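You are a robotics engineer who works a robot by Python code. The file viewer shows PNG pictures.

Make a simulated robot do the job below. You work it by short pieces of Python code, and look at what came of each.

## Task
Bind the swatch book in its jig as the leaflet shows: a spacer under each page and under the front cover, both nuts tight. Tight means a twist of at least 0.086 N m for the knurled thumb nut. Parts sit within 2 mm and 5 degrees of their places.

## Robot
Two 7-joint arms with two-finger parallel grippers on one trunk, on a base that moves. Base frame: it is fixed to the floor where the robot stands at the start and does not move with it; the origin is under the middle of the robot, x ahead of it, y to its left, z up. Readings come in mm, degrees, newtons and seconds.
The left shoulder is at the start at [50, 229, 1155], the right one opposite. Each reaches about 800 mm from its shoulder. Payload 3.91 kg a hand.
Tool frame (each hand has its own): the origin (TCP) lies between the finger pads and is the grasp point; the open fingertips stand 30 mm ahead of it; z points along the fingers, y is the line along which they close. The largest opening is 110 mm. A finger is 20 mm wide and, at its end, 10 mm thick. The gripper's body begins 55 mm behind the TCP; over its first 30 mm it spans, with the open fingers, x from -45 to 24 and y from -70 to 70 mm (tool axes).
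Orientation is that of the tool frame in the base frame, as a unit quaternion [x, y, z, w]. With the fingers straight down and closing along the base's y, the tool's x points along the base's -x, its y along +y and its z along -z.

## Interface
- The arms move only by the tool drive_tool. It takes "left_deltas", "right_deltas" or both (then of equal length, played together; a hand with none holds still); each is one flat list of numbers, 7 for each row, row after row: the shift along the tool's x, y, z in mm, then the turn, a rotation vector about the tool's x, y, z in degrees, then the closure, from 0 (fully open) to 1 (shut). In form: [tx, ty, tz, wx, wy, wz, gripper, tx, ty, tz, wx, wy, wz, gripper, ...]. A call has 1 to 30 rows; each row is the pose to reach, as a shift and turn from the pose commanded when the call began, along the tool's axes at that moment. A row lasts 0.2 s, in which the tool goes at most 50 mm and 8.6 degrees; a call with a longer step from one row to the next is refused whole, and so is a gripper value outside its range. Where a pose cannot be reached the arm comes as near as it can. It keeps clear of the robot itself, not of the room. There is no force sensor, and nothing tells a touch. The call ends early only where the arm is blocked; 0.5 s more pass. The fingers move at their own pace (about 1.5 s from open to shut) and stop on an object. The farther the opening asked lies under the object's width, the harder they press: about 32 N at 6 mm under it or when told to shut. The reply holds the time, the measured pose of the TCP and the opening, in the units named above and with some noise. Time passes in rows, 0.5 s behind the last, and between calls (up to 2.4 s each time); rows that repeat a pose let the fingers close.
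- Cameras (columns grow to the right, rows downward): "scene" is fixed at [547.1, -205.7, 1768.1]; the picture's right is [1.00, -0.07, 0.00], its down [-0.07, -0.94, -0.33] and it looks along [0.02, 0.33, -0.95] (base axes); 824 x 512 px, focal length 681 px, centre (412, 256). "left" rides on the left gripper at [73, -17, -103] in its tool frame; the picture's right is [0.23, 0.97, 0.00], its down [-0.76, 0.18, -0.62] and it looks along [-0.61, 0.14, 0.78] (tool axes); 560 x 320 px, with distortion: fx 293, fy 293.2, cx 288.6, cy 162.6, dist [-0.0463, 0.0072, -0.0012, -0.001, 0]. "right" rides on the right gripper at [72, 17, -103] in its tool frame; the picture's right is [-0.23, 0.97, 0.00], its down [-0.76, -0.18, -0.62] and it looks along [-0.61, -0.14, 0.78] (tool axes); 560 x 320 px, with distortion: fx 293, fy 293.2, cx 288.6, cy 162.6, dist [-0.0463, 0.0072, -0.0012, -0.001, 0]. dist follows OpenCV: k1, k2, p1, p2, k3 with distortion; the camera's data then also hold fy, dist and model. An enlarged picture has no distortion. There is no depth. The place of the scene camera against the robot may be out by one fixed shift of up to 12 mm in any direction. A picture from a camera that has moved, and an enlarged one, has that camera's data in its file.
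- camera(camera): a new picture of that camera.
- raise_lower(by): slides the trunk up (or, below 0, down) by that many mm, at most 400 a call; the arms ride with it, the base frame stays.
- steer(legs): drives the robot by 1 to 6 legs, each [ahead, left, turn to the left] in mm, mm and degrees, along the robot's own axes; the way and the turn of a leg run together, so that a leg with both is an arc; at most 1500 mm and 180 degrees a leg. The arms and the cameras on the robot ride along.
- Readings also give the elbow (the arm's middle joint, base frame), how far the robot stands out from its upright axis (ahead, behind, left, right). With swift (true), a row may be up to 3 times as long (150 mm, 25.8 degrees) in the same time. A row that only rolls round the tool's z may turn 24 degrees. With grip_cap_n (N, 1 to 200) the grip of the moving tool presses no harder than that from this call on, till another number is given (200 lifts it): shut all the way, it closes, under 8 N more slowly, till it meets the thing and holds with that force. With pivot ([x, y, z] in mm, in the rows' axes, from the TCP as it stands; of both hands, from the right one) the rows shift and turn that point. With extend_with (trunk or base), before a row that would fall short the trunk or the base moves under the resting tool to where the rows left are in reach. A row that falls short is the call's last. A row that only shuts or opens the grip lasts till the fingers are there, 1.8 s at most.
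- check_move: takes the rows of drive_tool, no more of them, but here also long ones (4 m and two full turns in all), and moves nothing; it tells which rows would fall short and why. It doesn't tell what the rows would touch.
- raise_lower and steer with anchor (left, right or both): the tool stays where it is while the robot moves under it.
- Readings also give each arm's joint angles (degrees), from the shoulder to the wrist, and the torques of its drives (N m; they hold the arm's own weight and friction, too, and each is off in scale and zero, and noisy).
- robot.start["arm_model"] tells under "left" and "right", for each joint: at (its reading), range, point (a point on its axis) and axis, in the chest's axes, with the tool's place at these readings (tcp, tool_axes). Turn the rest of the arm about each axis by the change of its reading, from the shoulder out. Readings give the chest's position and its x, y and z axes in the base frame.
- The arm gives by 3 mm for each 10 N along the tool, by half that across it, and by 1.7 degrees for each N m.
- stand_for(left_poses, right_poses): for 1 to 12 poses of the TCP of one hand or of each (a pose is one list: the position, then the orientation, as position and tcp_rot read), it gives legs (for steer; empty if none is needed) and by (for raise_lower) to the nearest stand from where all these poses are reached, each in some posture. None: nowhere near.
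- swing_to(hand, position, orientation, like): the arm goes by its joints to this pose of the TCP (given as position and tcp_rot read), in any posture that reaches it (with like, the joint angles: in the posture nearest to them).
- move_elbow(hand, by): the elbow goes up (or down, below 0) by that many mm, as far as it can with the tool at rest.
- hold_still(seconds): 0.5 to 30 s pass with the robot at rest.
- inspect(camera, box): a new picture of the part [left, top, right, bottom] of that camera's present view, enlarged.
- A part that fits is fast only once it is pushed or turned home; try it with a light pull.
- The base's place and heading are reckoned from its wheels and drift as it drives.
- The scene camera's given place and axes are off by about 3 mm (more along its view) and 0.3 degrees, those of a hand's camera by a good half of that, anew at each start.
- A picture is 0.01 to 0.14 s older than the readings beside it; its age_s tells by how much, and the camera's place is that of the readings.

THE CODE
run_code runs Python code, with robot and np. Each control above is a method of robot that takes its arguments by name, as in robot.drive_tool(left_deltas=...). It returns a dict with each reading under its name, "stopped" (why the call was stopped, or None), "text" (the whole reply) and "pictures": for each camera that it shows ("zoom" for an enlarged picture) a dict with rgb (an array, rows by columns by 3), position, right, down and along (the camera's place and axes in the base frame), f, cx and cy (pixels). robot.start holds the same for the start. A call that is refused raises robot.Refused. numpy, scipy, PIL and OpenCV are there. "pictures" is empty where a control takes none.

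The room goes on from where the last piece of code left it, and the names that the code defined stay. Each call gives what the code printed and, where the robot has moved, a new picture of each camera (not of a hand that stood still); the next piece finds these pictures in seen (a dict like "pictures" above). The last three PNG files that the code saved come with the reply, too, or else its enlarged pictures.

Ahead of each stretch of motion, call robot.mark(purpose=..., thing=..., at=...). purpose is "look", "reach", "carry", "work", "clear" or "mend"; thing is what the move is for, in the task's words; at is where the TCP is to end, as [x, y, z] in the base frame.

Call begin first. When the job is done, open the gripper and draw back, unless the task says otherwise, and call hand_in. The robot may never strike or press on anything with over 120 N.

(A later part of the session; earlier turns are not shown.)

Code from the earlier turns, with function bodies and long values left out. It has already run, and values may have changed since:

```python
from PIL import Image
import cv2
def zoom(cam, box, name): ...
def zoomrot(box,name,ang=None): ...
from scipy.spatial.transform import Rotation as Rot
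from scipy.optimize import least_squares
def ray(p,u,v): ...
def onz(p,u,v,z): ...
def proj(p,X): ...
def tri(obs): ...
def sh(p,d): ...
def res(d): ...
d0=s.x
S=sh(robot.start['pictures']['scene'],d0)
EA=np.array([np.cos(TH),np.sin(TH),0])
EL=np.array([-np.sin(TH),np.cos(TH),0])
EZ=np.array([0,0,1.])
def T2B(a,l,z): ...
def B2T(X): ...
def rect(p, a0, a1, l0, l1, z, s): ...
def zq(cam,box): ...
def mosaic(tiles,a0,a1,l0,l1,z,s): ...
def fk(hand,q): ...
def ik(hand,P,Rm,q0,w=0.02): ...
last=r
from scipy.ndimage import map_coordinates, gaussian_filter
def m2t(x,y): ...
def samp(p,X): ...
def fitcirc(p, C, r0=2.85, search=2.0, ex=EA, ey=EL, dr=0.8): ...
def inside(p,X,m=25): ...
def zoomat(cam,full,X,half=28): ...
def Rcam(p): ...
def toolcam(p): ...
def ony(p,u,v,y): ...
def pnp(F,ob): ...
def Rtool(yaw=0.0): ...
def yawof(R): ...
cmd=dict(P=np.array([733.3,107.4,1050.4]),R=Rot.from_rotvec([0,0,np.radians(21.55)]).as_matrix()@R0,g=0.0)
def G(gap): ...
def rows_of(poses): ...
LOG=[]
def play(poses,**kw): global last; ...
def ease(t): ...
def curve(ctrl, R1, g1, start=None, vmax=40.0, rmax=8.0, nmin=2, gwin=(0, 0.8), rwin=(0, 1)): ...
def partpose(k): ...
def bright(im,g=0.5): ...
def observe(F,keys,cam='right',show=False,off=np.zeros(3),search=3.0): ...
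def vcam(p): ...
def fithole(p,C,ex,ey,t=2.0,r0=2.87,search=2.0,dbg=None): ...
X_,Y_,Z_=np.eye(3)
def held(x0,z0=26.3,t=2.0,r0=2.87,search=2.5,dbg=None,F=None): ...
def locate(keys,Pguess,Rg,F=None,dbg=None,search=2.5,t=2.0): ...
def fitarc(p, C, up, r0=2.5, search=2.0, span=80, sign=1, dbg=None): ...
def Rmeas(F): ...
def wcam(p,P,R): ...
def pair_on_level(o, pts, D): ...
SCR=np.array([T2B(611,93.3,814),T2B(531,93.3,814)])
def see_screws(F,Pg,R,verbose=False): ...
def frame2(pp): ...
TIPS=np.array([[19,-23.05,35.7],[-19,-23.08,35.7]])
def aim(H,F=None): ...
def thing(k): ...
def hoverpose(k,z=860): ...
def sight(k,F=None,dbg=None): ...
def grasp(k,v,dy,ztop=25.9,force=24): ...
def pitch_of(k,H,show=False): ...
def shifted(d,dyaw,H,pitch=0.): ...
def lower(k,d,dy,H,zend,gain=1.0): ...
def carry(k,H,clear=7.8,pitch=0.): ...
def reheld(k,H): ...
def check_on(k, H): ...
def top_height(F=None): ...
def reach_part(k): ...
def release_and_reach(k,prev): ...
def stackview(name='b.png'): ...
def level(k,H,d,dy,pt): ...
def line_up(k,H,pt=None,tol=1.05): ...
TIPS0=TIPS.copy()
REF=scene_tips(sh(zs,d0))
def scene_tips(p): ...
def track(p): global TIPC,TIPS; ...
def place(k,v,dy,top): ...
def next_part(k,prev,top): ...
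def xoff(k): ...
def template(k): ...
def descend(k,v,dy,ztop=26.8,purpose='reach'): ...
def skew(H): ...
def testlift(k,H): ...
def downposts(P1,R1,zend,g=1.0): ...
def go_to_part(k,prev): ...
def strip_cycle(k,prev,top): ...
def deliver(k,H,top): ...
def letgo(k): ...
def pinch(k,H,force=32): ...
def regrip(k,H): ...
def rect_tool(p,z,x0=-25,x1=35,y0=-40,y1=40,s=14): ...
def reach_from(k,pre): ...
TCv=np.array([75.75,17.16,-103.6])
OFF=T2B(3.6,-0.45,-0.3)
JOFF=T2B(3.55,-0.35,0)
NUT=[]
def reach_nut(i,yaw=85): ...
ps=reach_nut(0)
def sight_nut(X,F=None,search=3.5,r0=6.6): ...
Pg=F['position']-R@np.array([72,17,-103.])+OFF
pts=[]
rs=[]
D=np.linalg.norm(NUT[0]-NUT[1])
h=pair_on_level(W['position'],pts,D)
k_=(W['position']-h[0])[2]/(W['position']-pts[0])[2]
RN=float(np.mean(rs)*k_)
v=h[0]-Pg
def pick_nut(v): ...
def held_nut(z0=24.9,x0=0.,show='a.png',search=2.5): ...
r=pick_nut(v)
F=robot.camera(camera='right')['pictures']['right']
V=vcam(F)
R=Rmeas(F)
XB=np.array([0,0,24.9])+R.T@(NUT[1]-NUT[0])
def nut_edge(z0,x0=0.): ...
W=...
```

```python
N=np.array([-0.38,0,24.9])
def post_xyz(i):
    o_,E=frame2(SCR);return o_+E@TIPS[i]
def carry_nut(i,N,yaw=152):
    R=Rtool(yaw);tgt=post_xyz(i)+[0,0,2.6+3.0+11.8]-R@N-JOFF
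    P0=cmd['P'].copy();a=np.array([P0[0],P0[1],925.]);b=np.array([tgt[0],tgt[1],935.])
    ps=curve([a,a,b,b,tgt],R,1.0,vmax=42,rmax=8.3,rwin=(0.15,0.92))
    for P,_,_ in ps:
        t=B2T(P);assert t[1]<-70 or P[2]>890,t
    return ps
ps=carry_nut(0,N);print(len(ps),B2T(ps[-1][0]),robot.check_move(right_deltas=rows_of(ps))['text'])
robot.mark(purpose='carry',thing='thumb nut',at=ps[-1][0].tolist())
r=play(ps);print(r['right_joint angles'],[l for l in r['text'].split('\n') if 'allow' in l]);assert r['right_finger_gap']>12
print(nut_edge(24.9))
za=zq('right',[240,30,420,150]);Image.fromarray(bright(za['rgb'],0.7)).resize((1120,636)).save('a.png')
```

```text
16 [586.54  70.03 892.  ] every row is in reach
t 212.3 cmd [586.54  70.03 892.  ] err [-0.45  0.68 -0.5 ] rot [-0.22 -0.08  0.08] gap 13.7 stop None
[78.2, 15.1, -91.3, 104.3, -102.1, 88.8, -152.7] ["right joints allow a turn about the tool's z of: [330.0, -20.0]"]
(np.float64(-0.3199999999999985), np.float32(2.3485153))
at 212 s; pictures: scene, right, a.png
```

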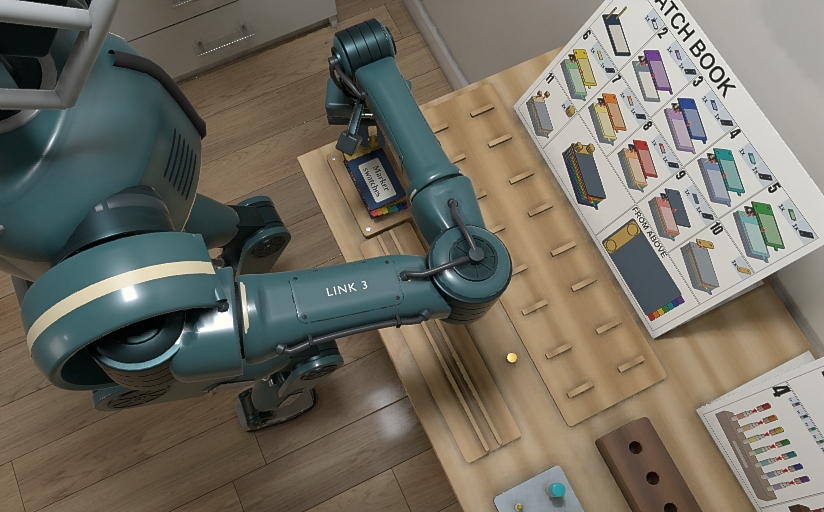

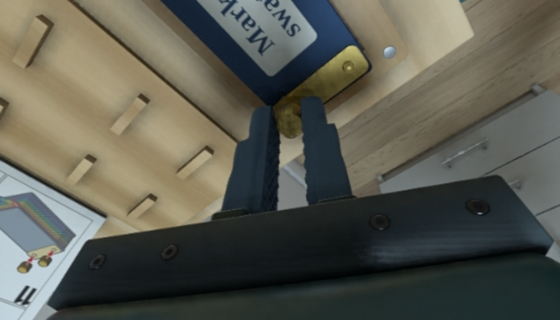

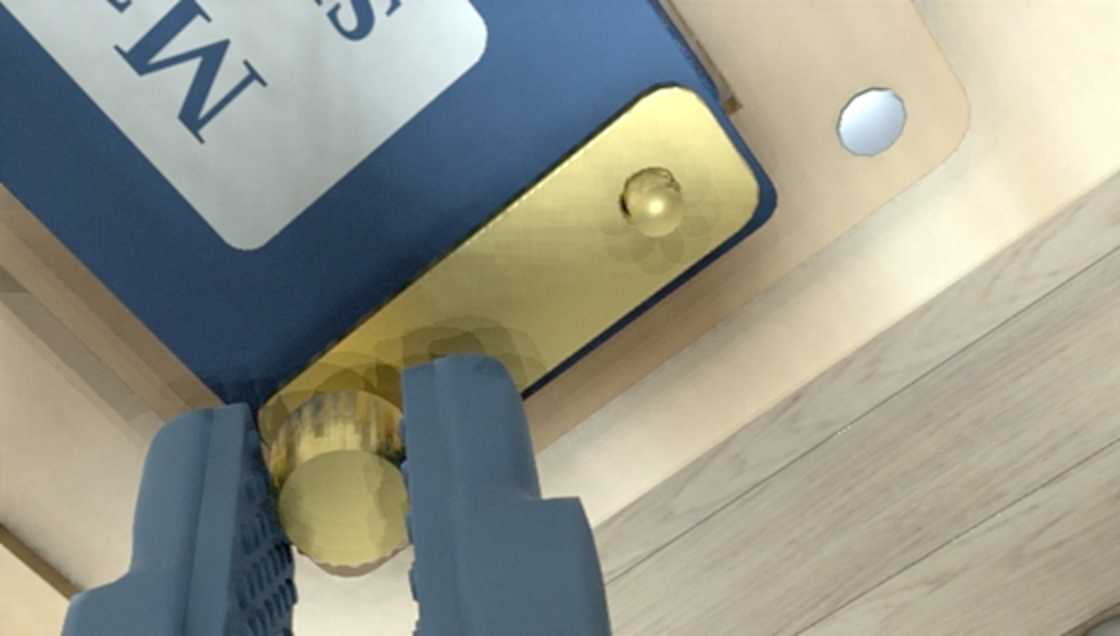

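```python
def fix(feats,F=None,verbose=True):
    F=F or robot.camera(camera='right')['pictures']['right']
    R=Rmeas(F);Pc=F['position']-R@np.array([72,17,-103.])+JOFF;Pr=np.array(last['right_position'])+JOFF
    Pg=(Pc+Pr)/2;W=wcam(F,Pg,R);rays=[]
    for kind,X in feats:
        z=wcam(zoomat('right',W,X),Pg,R)
        if kind=='screw': C,r_,e,_=fitcirc(z,X,r0=3.65,search=3.0,dr=0.4)
        elif kind=='nut': C,r_,e,_=fitcirc(z,X,r0=RN,search=3.0,dr=0.4)
        else: C,r_,e=fitarc(z,X,EZ,r0=2.58,search=2.5)
        if verbose: print(' ',kind,B2T(C-X),round(r_,2),round(e,3))
        d=C-W['position'];rays.append((X,d/np.linalg.norm(d)))
    def f(P):
        return np.concatenate([np.cross(X-(P+R@TCv),d)/0.08 for X,d in rays]+[[(P[2]-Pg[2])/0.55]])
    s=least_squares(f,Pg);print('TCP',B2T(s.x),'minus cmd',B2T(s.x-cmd['P']),'minus reading',B2T(s.x-Pg),'res',np.abs(s.fun).max().round(1),'yaw',round(yawof(R),1))
    return s.x,R
P,R=fix([('screw',SCR[1]),('tip',post_xyz(1))]);print(B2T(post_xyz(0)-P-R@N))
P_,R=fix([('screw',SCR[1])]);print(B2T(post_xyz(0)-P_-R@N))
P_,R=fix([('tip',post_xyz(1))]);print(B2T(post_xyz(0)-P_-R@N))
zb=sh(zq('scene',[335,120,420,173]),d0);Image.fromarray(bright(zb['rgb'],0.6)).save('b.png')
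```

```text
screw [-0.94  1.68  0.  ] 3.76 0.057
  tip [-0.72  1.51  0.56] 2.57 0.013
TCP [590.44  67.93 891.6 ] minus cmd [ 3.9 -2.1 -0.4] minus reading [ 0.81 -1.47 -0.54] res 1.0 yaw 152.3
[ -0.34   1.75 -17.  ]
  screw [-0.94  1.68  0.  ] 3.76 0.051
TCP [590.58  67.72 892.15] minus cmd [ 4.03 -2.31  0.15] minus reading [ 0.94 -1.68  0.  ] res 0.0 yaw 152.3
[ -0.47   1.95 -17.55]
  tip [-0.71  1.51  0.56] 2.57 0.013
TCP [590.3   67.65 892.15] minus cmd [ 3.76 -2.38  0.15] minus reading [ 0.67 -1.75  0.  ] res 0.0 yaw 152.3
[ -0.2    2.02 -17.55]
at 212 s; pictures: b.png
```

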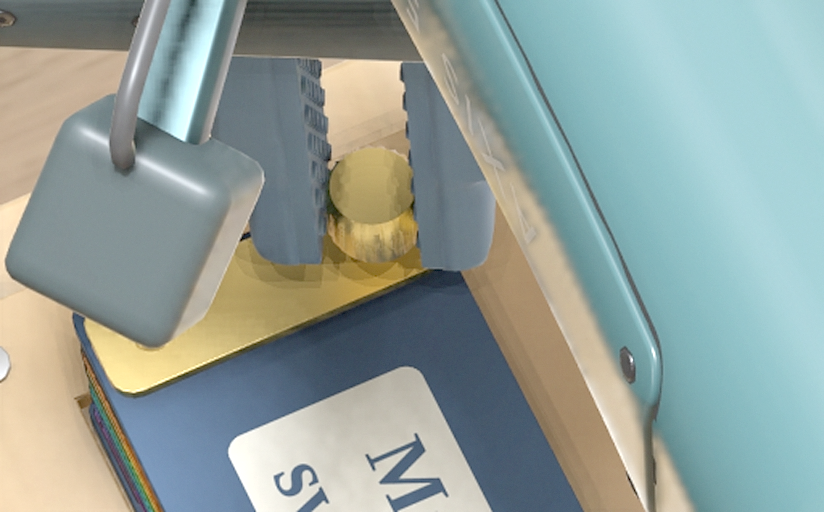

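```python
def scene_nut(X,i,p=None):
    u,v=proj(S,X)[0];p=p or sh(zq('scene',[u-40,v-25,u+40,v+25]),d0)
    C,r_,e,_=fitcirc(p,X,r0=RN,search=3.0,dr=0.4)
    post=REF[i]+(TIPS-TIPS0)[i]
    print('scene: nut minus post',(B2T(C)-post)[:2],'at z',X[2].round(1),'r',round(r_,2),'e',round(e,3))
    return B2T(C)-post
scene_nut(P+R@N+[0,0,0.3],0)
```

```text
scene: nut minus post [ 0.13 -1.9 ] at z 867.0 r 6.61 e 0.035
at 212 s; pictures: 783_zoom.png
```

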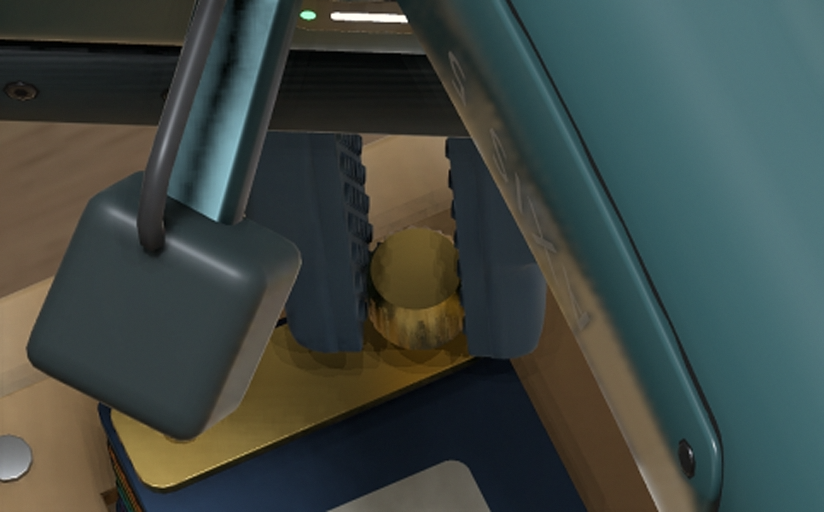

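```python
P1=cmd['P']+T2B(-0.2,1.5,-1.5)
robot.mark(purpose='carry',thing='thumb nut',at=P1.tolist())
r=play(curve([P1],cmd['R'],1.0,nmin=2))
P,R=fix([('screw',SCR[1]),('tip',post_xyz(1))]);d=post_xyz(0)-P-R@N;print(B2T(d))
```

```text
t 213.0 cmd [586.34  71.53 890.5 ] err [-0.81 -0.6   0.3 ] rot [-0.11 -0.04  0.24] gap 13.7 stop None
  screw [-0.59  0.42  0.  ] 3.75 0.054
  tip [-0.96 -1.67 -0.77] 2.63 0.089
TCP [590.18  71.   889.81] minus cmd [ 3.84 -0.53 -0.69] minus reading [ 0.8   1.29 -1.14] res 13.7 yaw 152.3
[ -0.14  -1.27 -15.21]
at 213 s; pictures: scene, 786_zoom.png, 787_zoom.png
```

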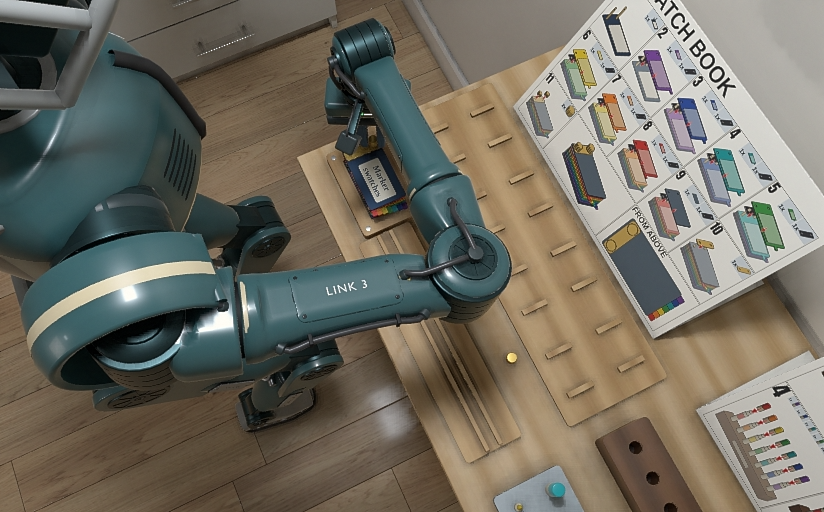

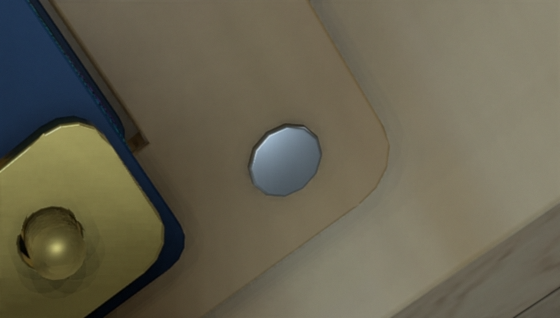

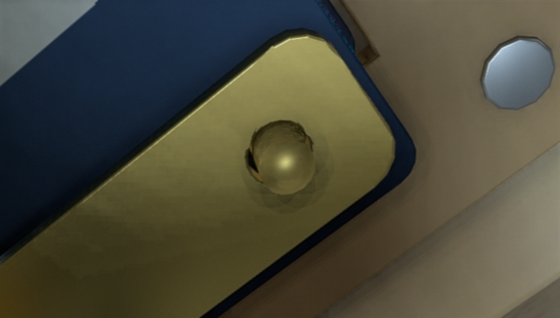

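```python
P,R=fix([('screw',SCR[1])]);d=post_xyz(0)-P-R@N;print(B2T(d))
scene_nut(P+R@N,0)
```

```text
screw [-0.59  0.42  0.  ] 3.75 0.05
TCP [589.97  69.29 890.95] minus cmd [ 3.63 -2.24  0.45] minus reading [ 0.59 -0.42  0.  ] res 0.0 yaw 152.3
[  0.07   0.43 -16.35]
scene: nut minus post [-0.31 -0.61] at z 866.0 r 6.6 e 0.057
at 213 s; pictures: 790_zoom.png, 791_zoom.png
```

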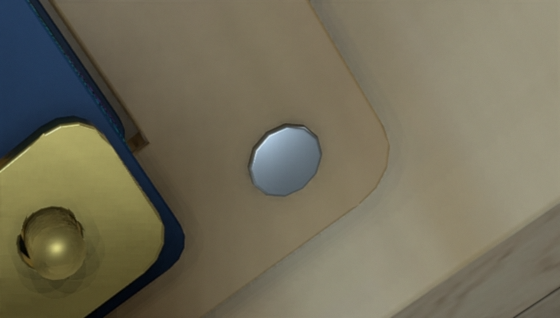

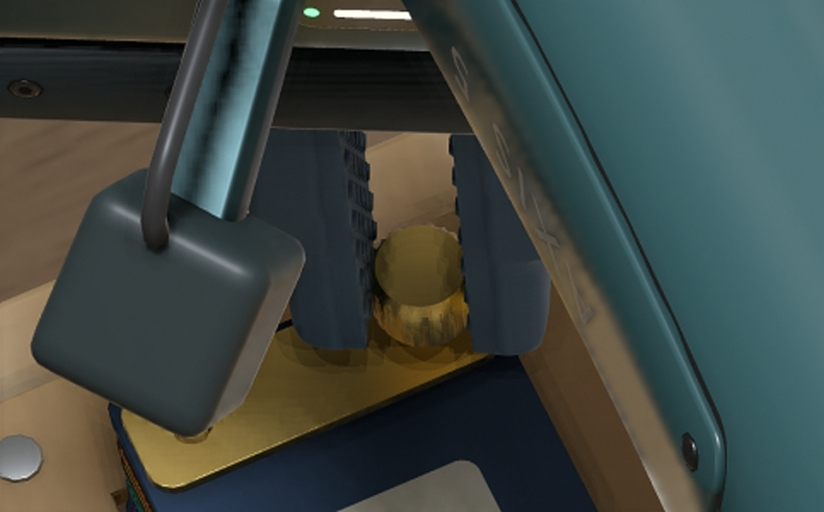

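```python
P1=cmd['P']+T2B(0.1,0.3,0);P1[2]=884.0
robot.mark(purpose='carry',thing='thumb nut',at=P1.tolist())
r=play([(np.array([P1[0],P1[1],z]),cmd['R'],1.0) for z in (888.8,887,885.3,884.0)]);print(r['right_joint torques'])
P,R=fix([('screw',SCR[1])]);print(B2T(post_xyz(0)-P-R@N));print(nut_edge(24.9))
za=zq('right',[240,30,420,150]);Image.fromarray(bright(za['rgb'],0.7)).resize((1120,636)).save('a.png')
```

```text
t 213.9 cmd [586.44  71.83 884.  ] err [-1.06 -0.73  1.5 ] rot [-0.22 -0.08  0.24] gap 13.7 stop None
[11.43, -1.81, 7.17, 0.9, -0.12, -0.17, 0.1]
  screw [-1.01  1.03  0.  ] 3.75 0.05
TCP [590.22  70.07 885.98] minus cmd [ 3.78 -1.76  1.98] minus reading [ 1.01 -1.03  0.  ] res 0.0 yaw 152.3
[ -0.19  -0.37 -11.38]
(np.float64(-0.3199999999999985), np.float32(2.5729926))
at 214 s; pictures: scene, right, a.png
```

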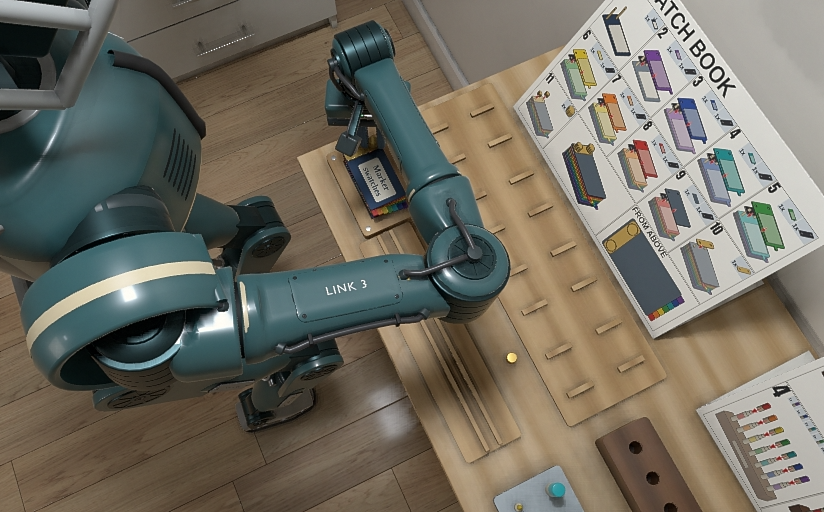

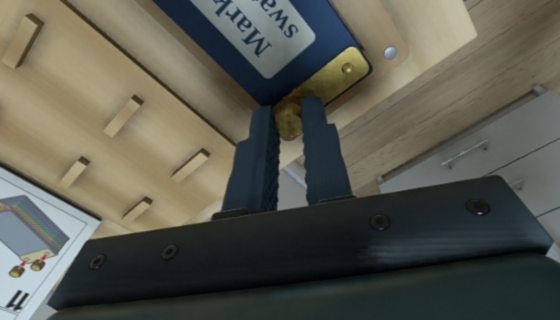

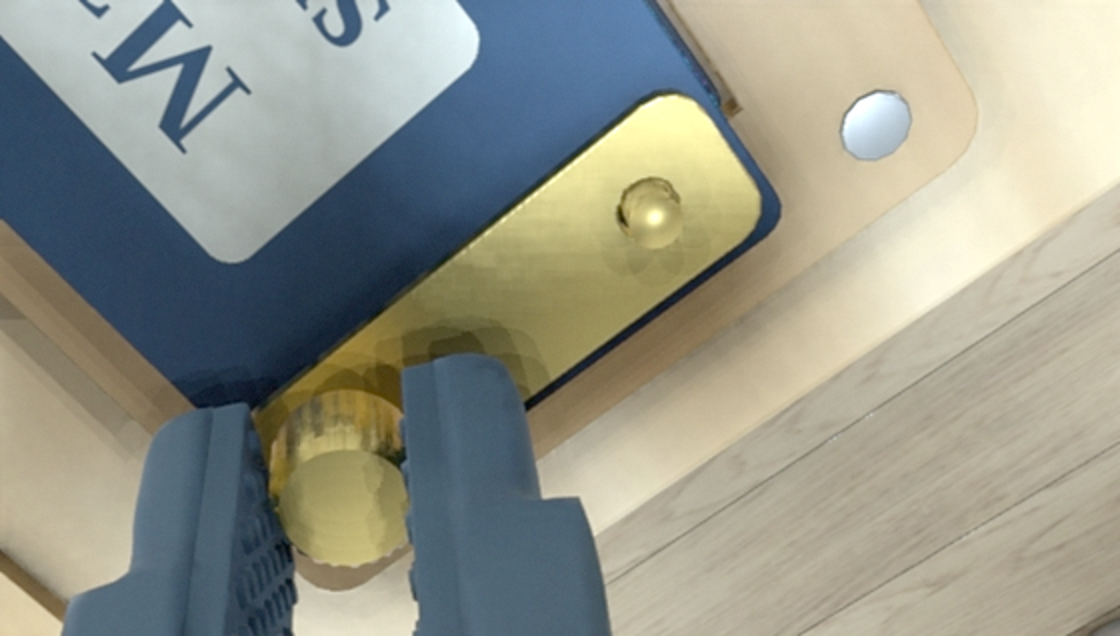

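```python
def roll(ang,dz=0.,g=None,step=16.,pre=(),post=(),dxy=np.zeros(3),**kw):
    # roll about the tool's z (positive = clockwise from above), feeding dz down
    global last
    g=cmd['g'] if g is None else g
    n=int(np.ceil(abs(ang)/step))+1;t=np.r_[0.5,np.ones(n-2),0.5] if n>2 else np.ones(n);t=np.cumsum(t)/t.sum()
    sh_=cmd['R'].T@(dxy-dz*EZ);rows=[]
    for gg in pre: rows+=[0,0,0,0,0,0,gg]
    for s in t: rows+=list(sh_*s)+[0,0,ang*s,g]
    for gg in post: rows+=list(sh_)+[0,0,ang,gg]
    r=robot.drive_tool(right_deltas=[float(round(x,4)) for x in rows],**kw);last=r
    cmd['P']=cmd['P']+cmd['R']@sh_;cmd['R']=cmd['R']@Rot.from_rotvec([0,0,np.radians(ang)]).as_matrix();cmd['g']=post[-1] if post else g
    Rm=Rot.from_quat(r['right_tcp_rot']).as_matrix();LOG.append((dict(cmd),r))
    print('t',r['time_s'],'cmd',B2T(cmd['P']),'err',B2T(np.array(r['right_position'])-cmd['P']),'rot',np.degrees(B2T(Rot.from_matrix(Rm@cmd['R'].T).as_rotvec())),'gap',r['right_finger_gap'],'q7',r['right_joint angles'][6],'torques',r['right_joint torques'],'stop',r['stopped'])
    if r['stopped']: print(r['text']);raise RuntimeError('stopped')
    return r
def fix0():
    F=robot.camera(camera='right')['pictures']['right'];R=Rmeas(F);Pg=F['position']-R@np.array([72,17,-103.])+JOFF
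    o_,E=frame2(see_screws(F,Pg,R));P=Pg-o_+SCR.mean(0);print('TCP by two screws',B2T(P),'minus cmd',B2T(P-cmd['P']));return P,R
robot.mark(purpose='work',thing='thumb nut',at=(cmd['P']-[0,0,0.8]).tolist())
r=roll(152,0.8,dxy=T2B(0,-0.8,0))
P,R=fix0();print('post-nut',B2T(post_xyz(0)-P-R@N));print(nut_edge(24.9))
za=zq('right',[190,30,390,150]);Image.fromarray(bright(za['rgb'],0.7)).resize((1120,636)).save('a.png')
```

```text
t 216.5 cmd [586.44  71.03 883.2 ] err [-1.32 -0.04  1.9 ] rot [ 0.35 -0.31  0.16] gap 13.7 q7 -4.3 torques [10.03, -0.16, 5.8, 1.68, -0.24, 0.21, 0.1] stop None
TCP by two screws [590.    70.93 884.95] minus cmd [ 3.56 -0.1   1.75]
post-nut [  0.16  -0.6  -10.35]
(np.float64(-0.37999999999999856), np.float32(3.8442948))
at 217 s; pictures: scene, right, a.png
```

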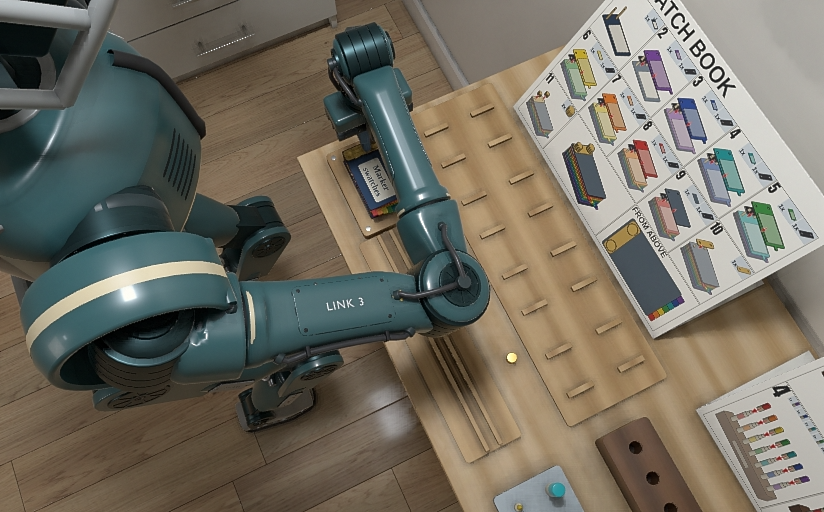

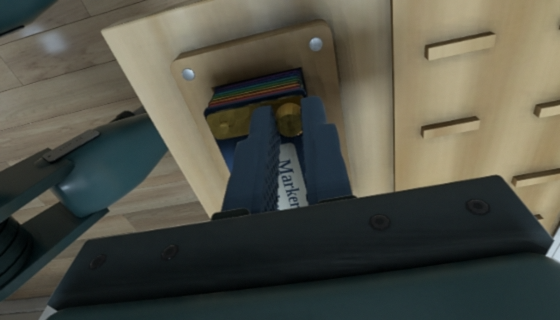

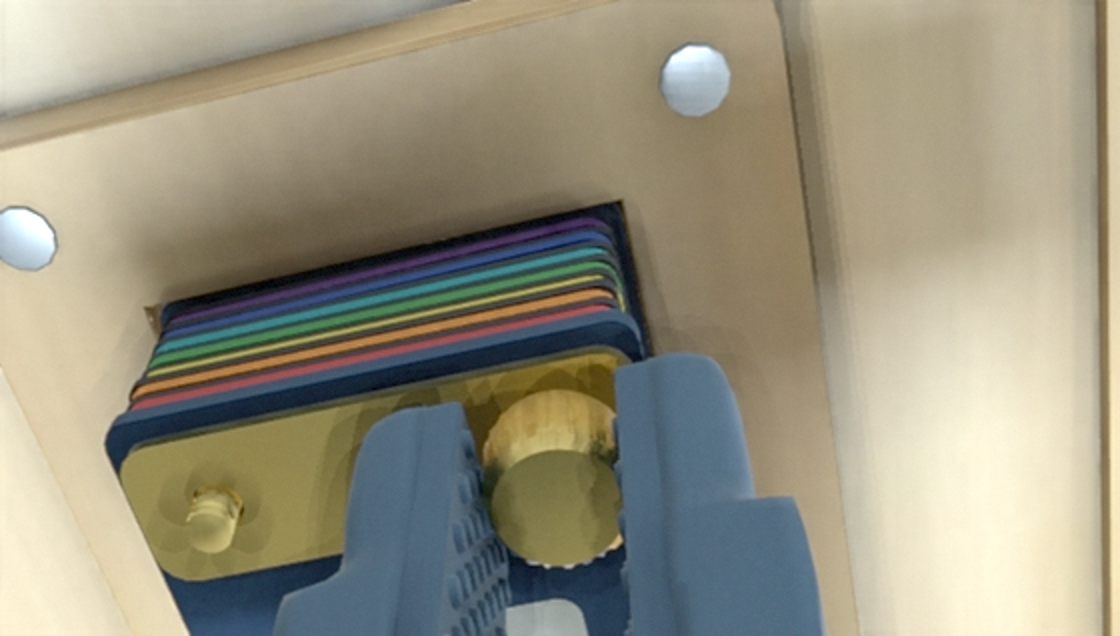

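```python
robot.mark(purpose='work',thing='thumb nut',at=(cmd['P']-[0,0,0.8]).tolist())
r=roll(166,0.8,dxy=T2B(0.1,0.4,0))
print(r['right_joint angles'],[l for l in r['text'].split('\n') if 'allow' in l]);print(nut_edge(24.9))
za=zq('right',[200,40,380,160]);Image.fromarray(bright(za['rgb'],0.7)).resize((1120,636)).save('a.png')
zb=sh(zq('scene',[335,120,420,173]),d0);Image.fromarray(bright(zb['rgb'],0.6)).save('b.png')
```

```text
t 219.5 cmd [586.54  71.43 882.4 ] err [-0.51  0.49  2.6 ] rot [ 0.15 -0.17  0.4 ] gap 13.7 q7 160.6 torques [9.51, -2.76, 5.69, 2.07, -0.16, -0.13, 0.08] stop None
[63.4, 13.4, -76.9, 104.0, -114.2, 101.6, 160.6] ["right joints allow a turn about the tool's z of: [20.0, -340.0]"]
(np.float64(-0.45999999999999863), np.float32(3.5119057))
at 219 s; pictures: scene, right, a.png, b.png
```

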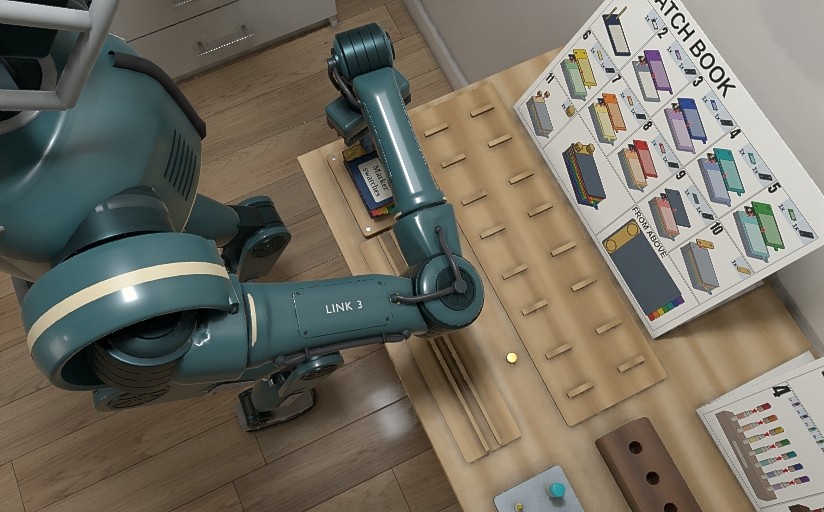

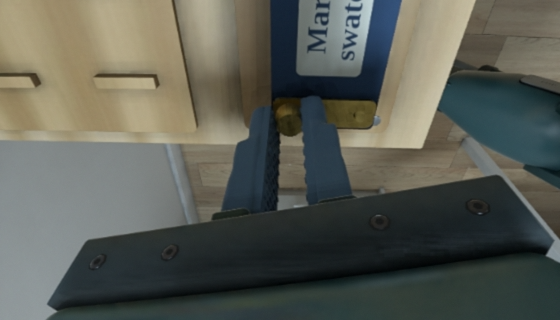

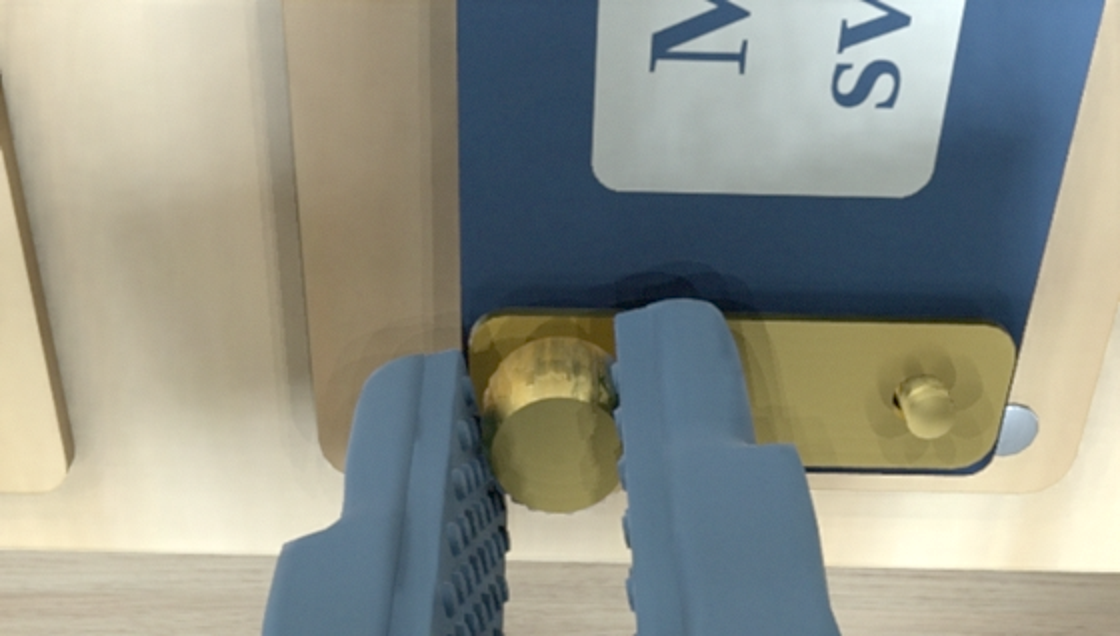

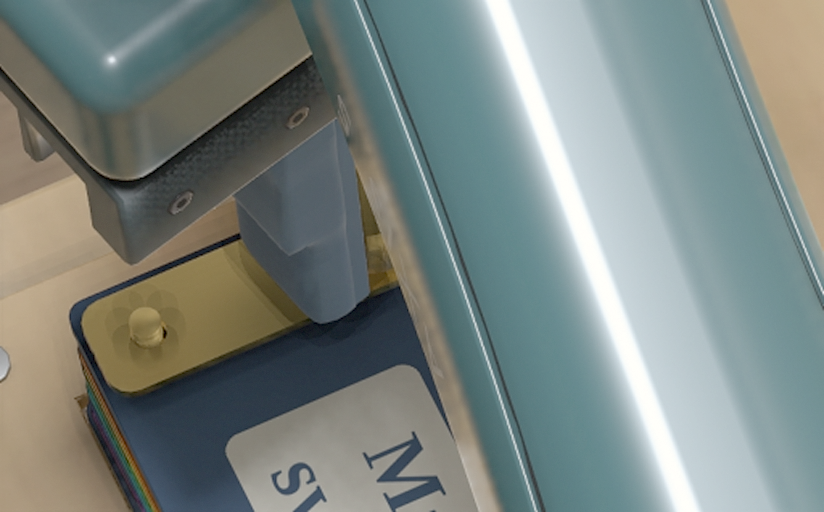

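```python
def cover_height(box,ls=(55,45,35),zg=843.6):
    F=robot.camera(camera='right')['pictures']['right'];R=Rmeas(F);Pg=F['position']-R@np.array([72,17,-103.])+JOFF
    z=wcam(zq('right',box),Pg,R);ws=[]
    for l in ls:
        e=[]
        for a in (571+29,571-29):
            xs=np.arange(-2.5,2.5,0.02);X=(a+xs)[:,None,None]*EA+(l+np.linspace(-2,2,9))[None,:,None]*EL+zg*EZ
            if not inside(z,X[125,4],8): break
            pr=gaussian_filter(samp(z,X).mean(1),(4,0));g=np.abs(np.gradient(pr[:,0]-pr[:,2]));e.append(a+xs[g.argmax()])
        if len(e)==2: ws.append(e[0]-e[1])
    print('widths',np.round(ws,2));w=np.median(ws);hc=(z['position'][2]-zg)*58/w
    print('TCP above cover',round(hc-103.6,2));return hc-103.6
cover_height([250,10,420,107])
```

```text
widths [58.42 58.5  58.54]
TCP above cover 40.15
at 219 s; pictures: 814_zoom.png
```

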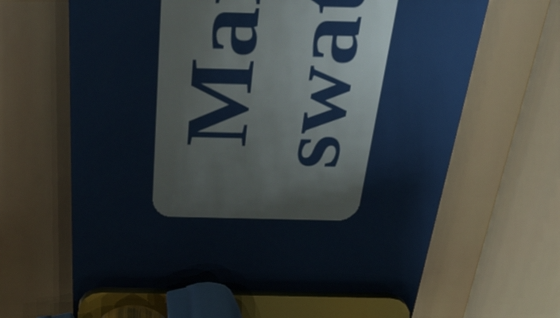

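```python
robot.mark(purpose='work',thing='thumb nut',at=T2B(586.5,70.9,883.6).tolist())
dP=T2B(586.5,70.9,883.6)-cmd['P']
r=roll(-320,-dP[2],g=G(23),step=23,pre=(G(23),),dxy=dP*[1,1,0]);print(r['right_joint angles'])
N2=held_nut(24.9,search=3);print(nut_edge(24.9));cover_height([150,0,400,142],ls=(50,45,40,35))
```

```text
t 223.3 cmd [586.5  70.9 883.6] err [-0.52 -0.47 -1.3 ] rot [ 0.3  -0.13  0.43] gap 22.6 q7 -153.6 torques [13.18, -0.31, 8.63, 1.33, -0.04, 0.02, 0.08] stop None
[84.8, 14.3, -99.4, 104.1, -97.7, 80.7, -153.6]
nut top in tool [-1.9   0.11 24.9 ] r 6.68 e 0.021 by size [-0.78  0.36 23.04]
(np.float64(-1.8399999999999999), np.float32(1.8816808))
widths [58.56 58.6  58.58]
TCP above cover 37.77
at 223 s; pictures: scene, right, a.png
```

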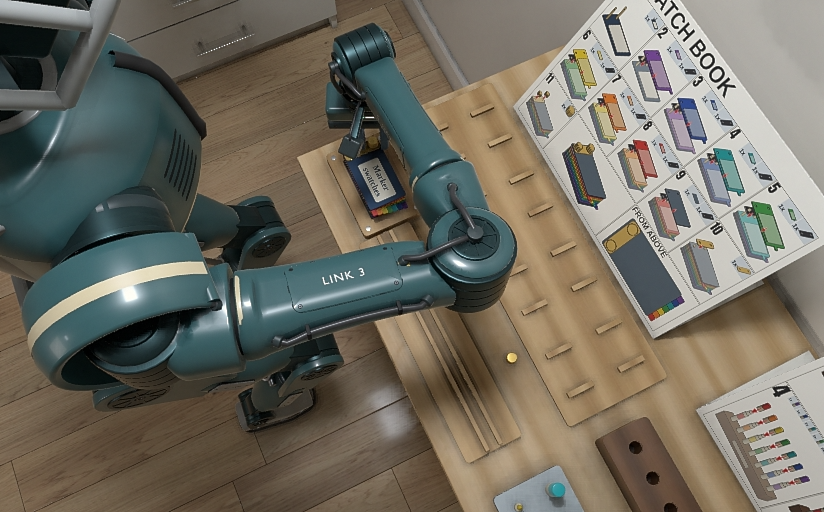

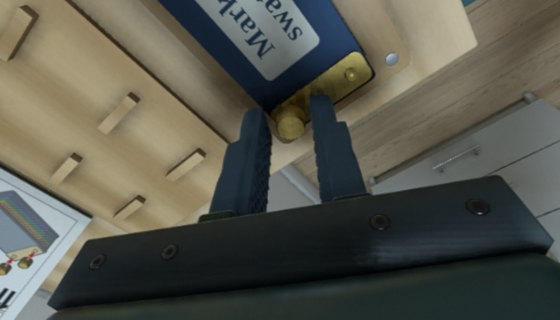

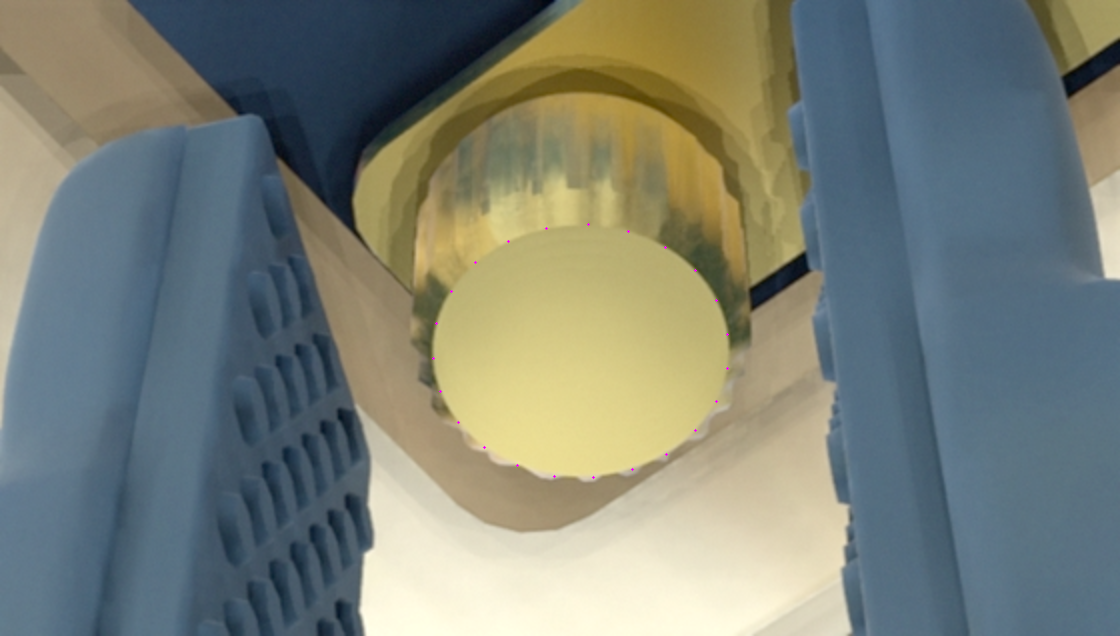

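```python
robot.mark(purpose='work',thing='thumb nut',at=(cmd['P']).tolist())
P1=cmd['P']+[0,0,0.9]+cmd['R'][:,1]*0.2
play([(P1,cmd['R'].copy(),G(21)),(P1,cmd['R'].copy(),1.0)],grip_cap_n=18)
r=roll(154,1.2,g=1.0)
P,R=fix0();print(nut_edge(24.0))
```

```text
t 224.6 cmd [586.32  70.99 884.5 ] err [0.4  0.23 0.4 ] rot [ 0.19 -0.17 -0.06] gap 14.4 stop None
t 227.2 cmd [586.32  70.99 883.3 ] err [-0.07  0.41  1.2 ] rot [-0.09 -0.06 -0.25] gap 14.1 q7 -0.4 torques [11.39, -1.72, 7.83, 1.66, -0.06, 0.14, 0.07] stop None
TCP by two screws [589.7   70.6  883.91] minus cmd [ 3.38 -0.39  0.61]
(np.float64(-0.09999999999999831), np.float32(3.4062626))
at 227 s; pictures: scene, right, 826_zoom.png, 827_zoom.png, 829_zoom.png
```

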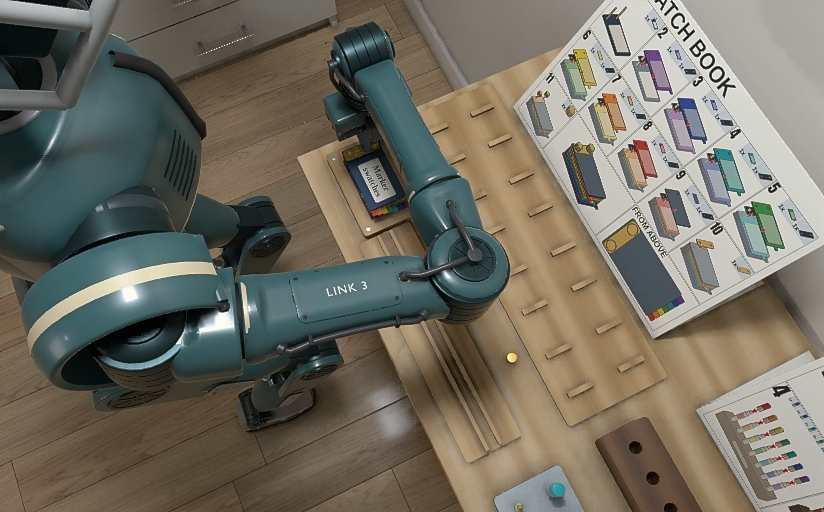

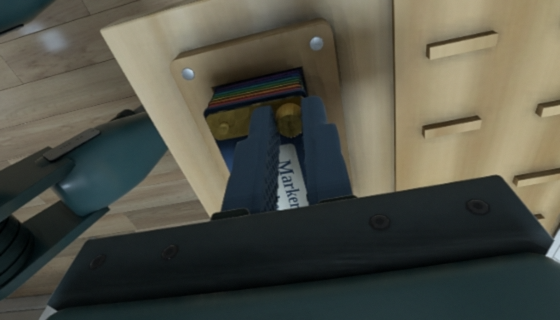

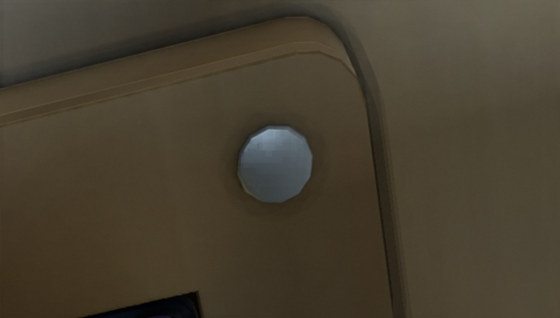

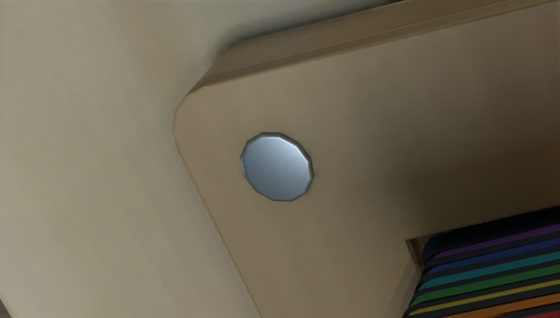

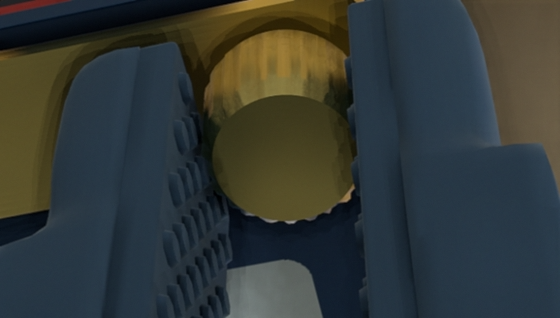

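```python
robot.mark(purpose='work',thing='thumb nut',at=(cmd['P']-[0,0,0.4]).tolist())
r=roll(164,0.4,g=1.0)
print(nut_edge(24.9));cover_height([250,10,420,107])
za=zq('right',[240,75,340,132]);Image.fromarray(bright(za['rgb'],0.7)).resize((1120,636)).save('a.png')
```

```text
t 229.9 cmd [586.32  70.99 882.9 ] err [-0.84 -1.   -0.5 ] rot [ 0.01  0.16 -0.22] gap 14.1 q7 159.3 torques [10.97, -2.78, 7.21, 2.28, -0.02, 0.14, 0.09] stop None
(np.float64(-0.5999999999999988), np.float32(3.4655697))
widths [58.66 58.7  58.76]
TCP above cover 39.07
at 231 s; pictures: scene, right, a.png
```

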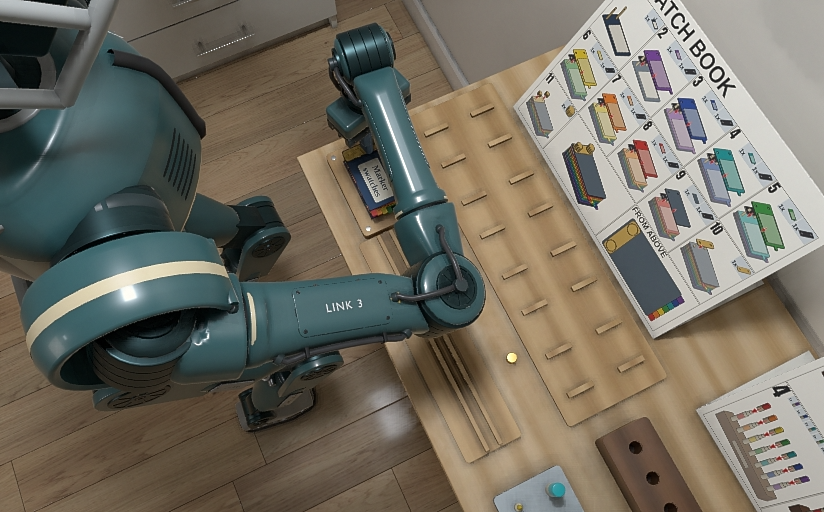

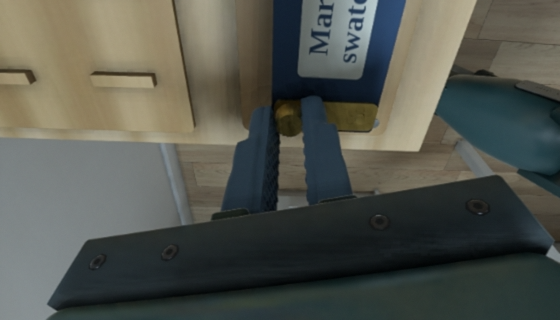

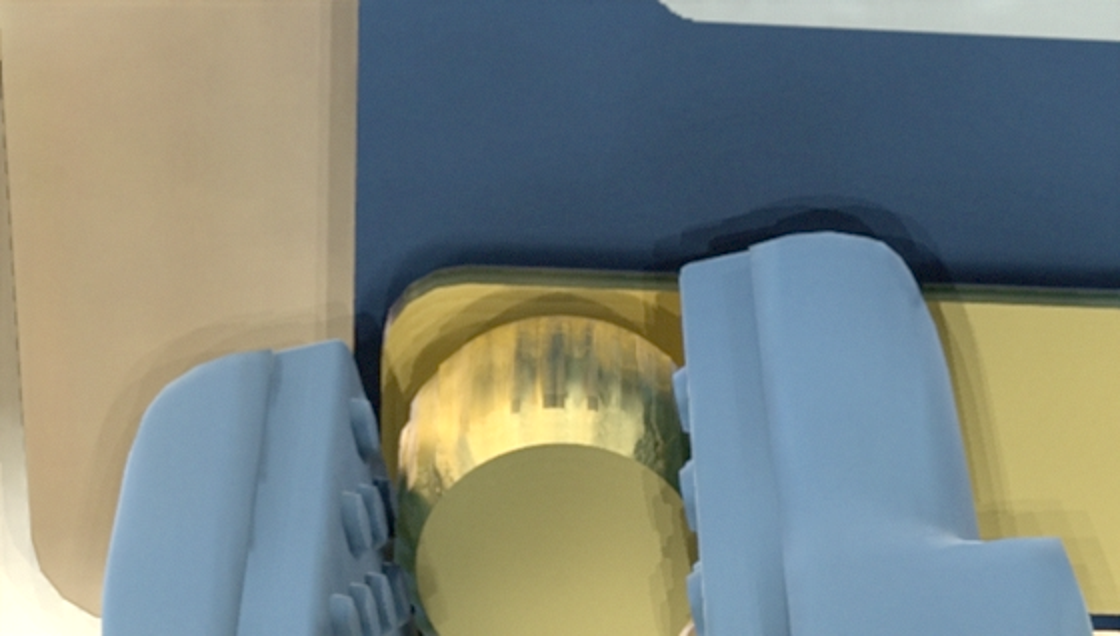

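```python
def rewind(P,ang=-320):
    robot.mark(purpose='work',thing='thumb nut',at=P.tolist())
    dP=P-cmd['P']
    return roll(ang,-dP[2],g=G(23),step=23,pre=(G(23),),post=(1.0,),dxy=dP*[1,1,0],grip_cap_n=18)
r=rewind(T2B(586.4,70.9,883.4))
r=roll(156,0.5,g=1.0)
P,R=fix0();print(nut_edge(24.9))
```

```text
t 235.5 cmd [586.4  70.9 883.4] err [-0.15  0.5  -0.4 ] rot [-0.21 -0.09  0.29] gap 14.4 q7 -155.5 torques [12.84, -0.67, 8.77, 0.74, -0.1, 0.05, 0.08] stop None
t 238.2 cmd [586.4  70.9 882.9] err [-0.06  1.    0.6 ] rot [0.41 0.   0.  ] gap 14.4 q7 -0.7 torques [11.71, -0.11, 8.2, 1.89, -0.03, 0.47, 0.11] stop None
TCP by two screws [589.92  70.3  883.03] minus cmd [ 3.52 -0.6   0.13]
(np.float64(-1.5799999999999996), np.float32(2.832408))
at 239 s; pictures: scene, right, 841_zoom.png, 842_zoom.png, 844_zoom.png
```

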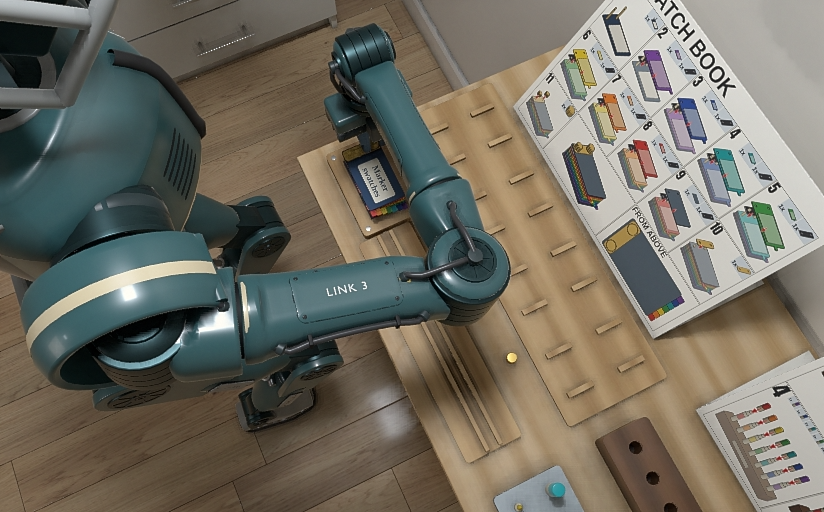

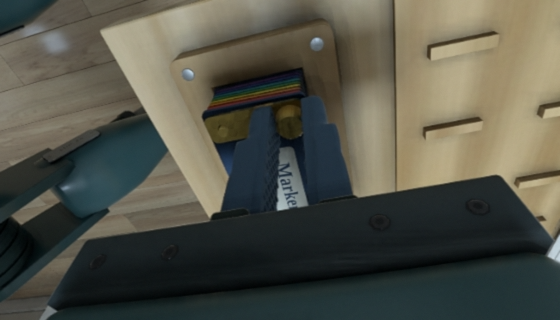

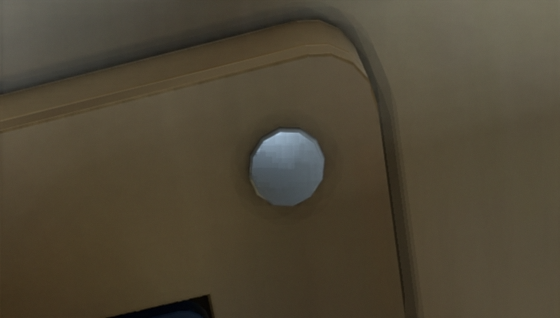

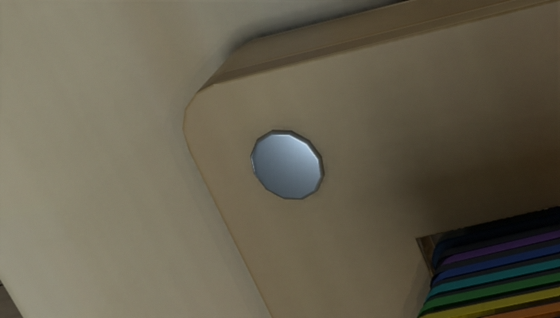

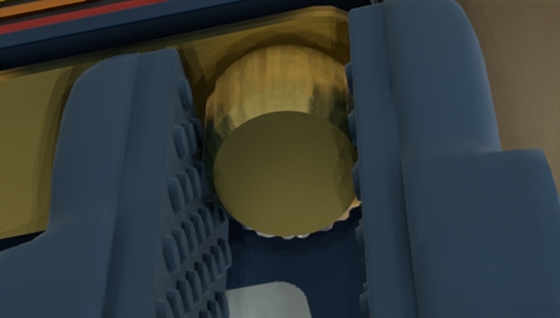

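```python
za=zq('right',[170,30,360,150]);Image.fromarray(bright(za['rgb'],0.6)).resize((1120,636)).save('b.png')
robot.mark(purpose='work',thing='thumb nut',at=(cmd['P']-[0,0,0.5]).tolist())
r=roll(164,0.5,g=1.0,dxy=T2B(0,-0.3,0))
print(nut_edge(24.9));cover_height([250,10,420,107])
za=zq('right',[240,75,340,132]);Image.fromarray(bright(za['rgb'],0.7)).resize((1120,636)).save('a.png')
```

```text
t 244.6 cmd [586.4  70.6 882.4] err [-1.11 -0.   -0.9 ] rot [-0.02 -0.32  0.04] gap 14.3 q7 159.5 torques [11.83, -3.05, 8.57, 2.38, -0.04, 0.12, 0.13] stop None
(np.float64(-1.4999999999999996), np.float32(2.5070622))
widths [58.8  58.84 58.12]
TCP above cover 37.65
at 245 s; pictures: scene, right, b.png, a.png
```

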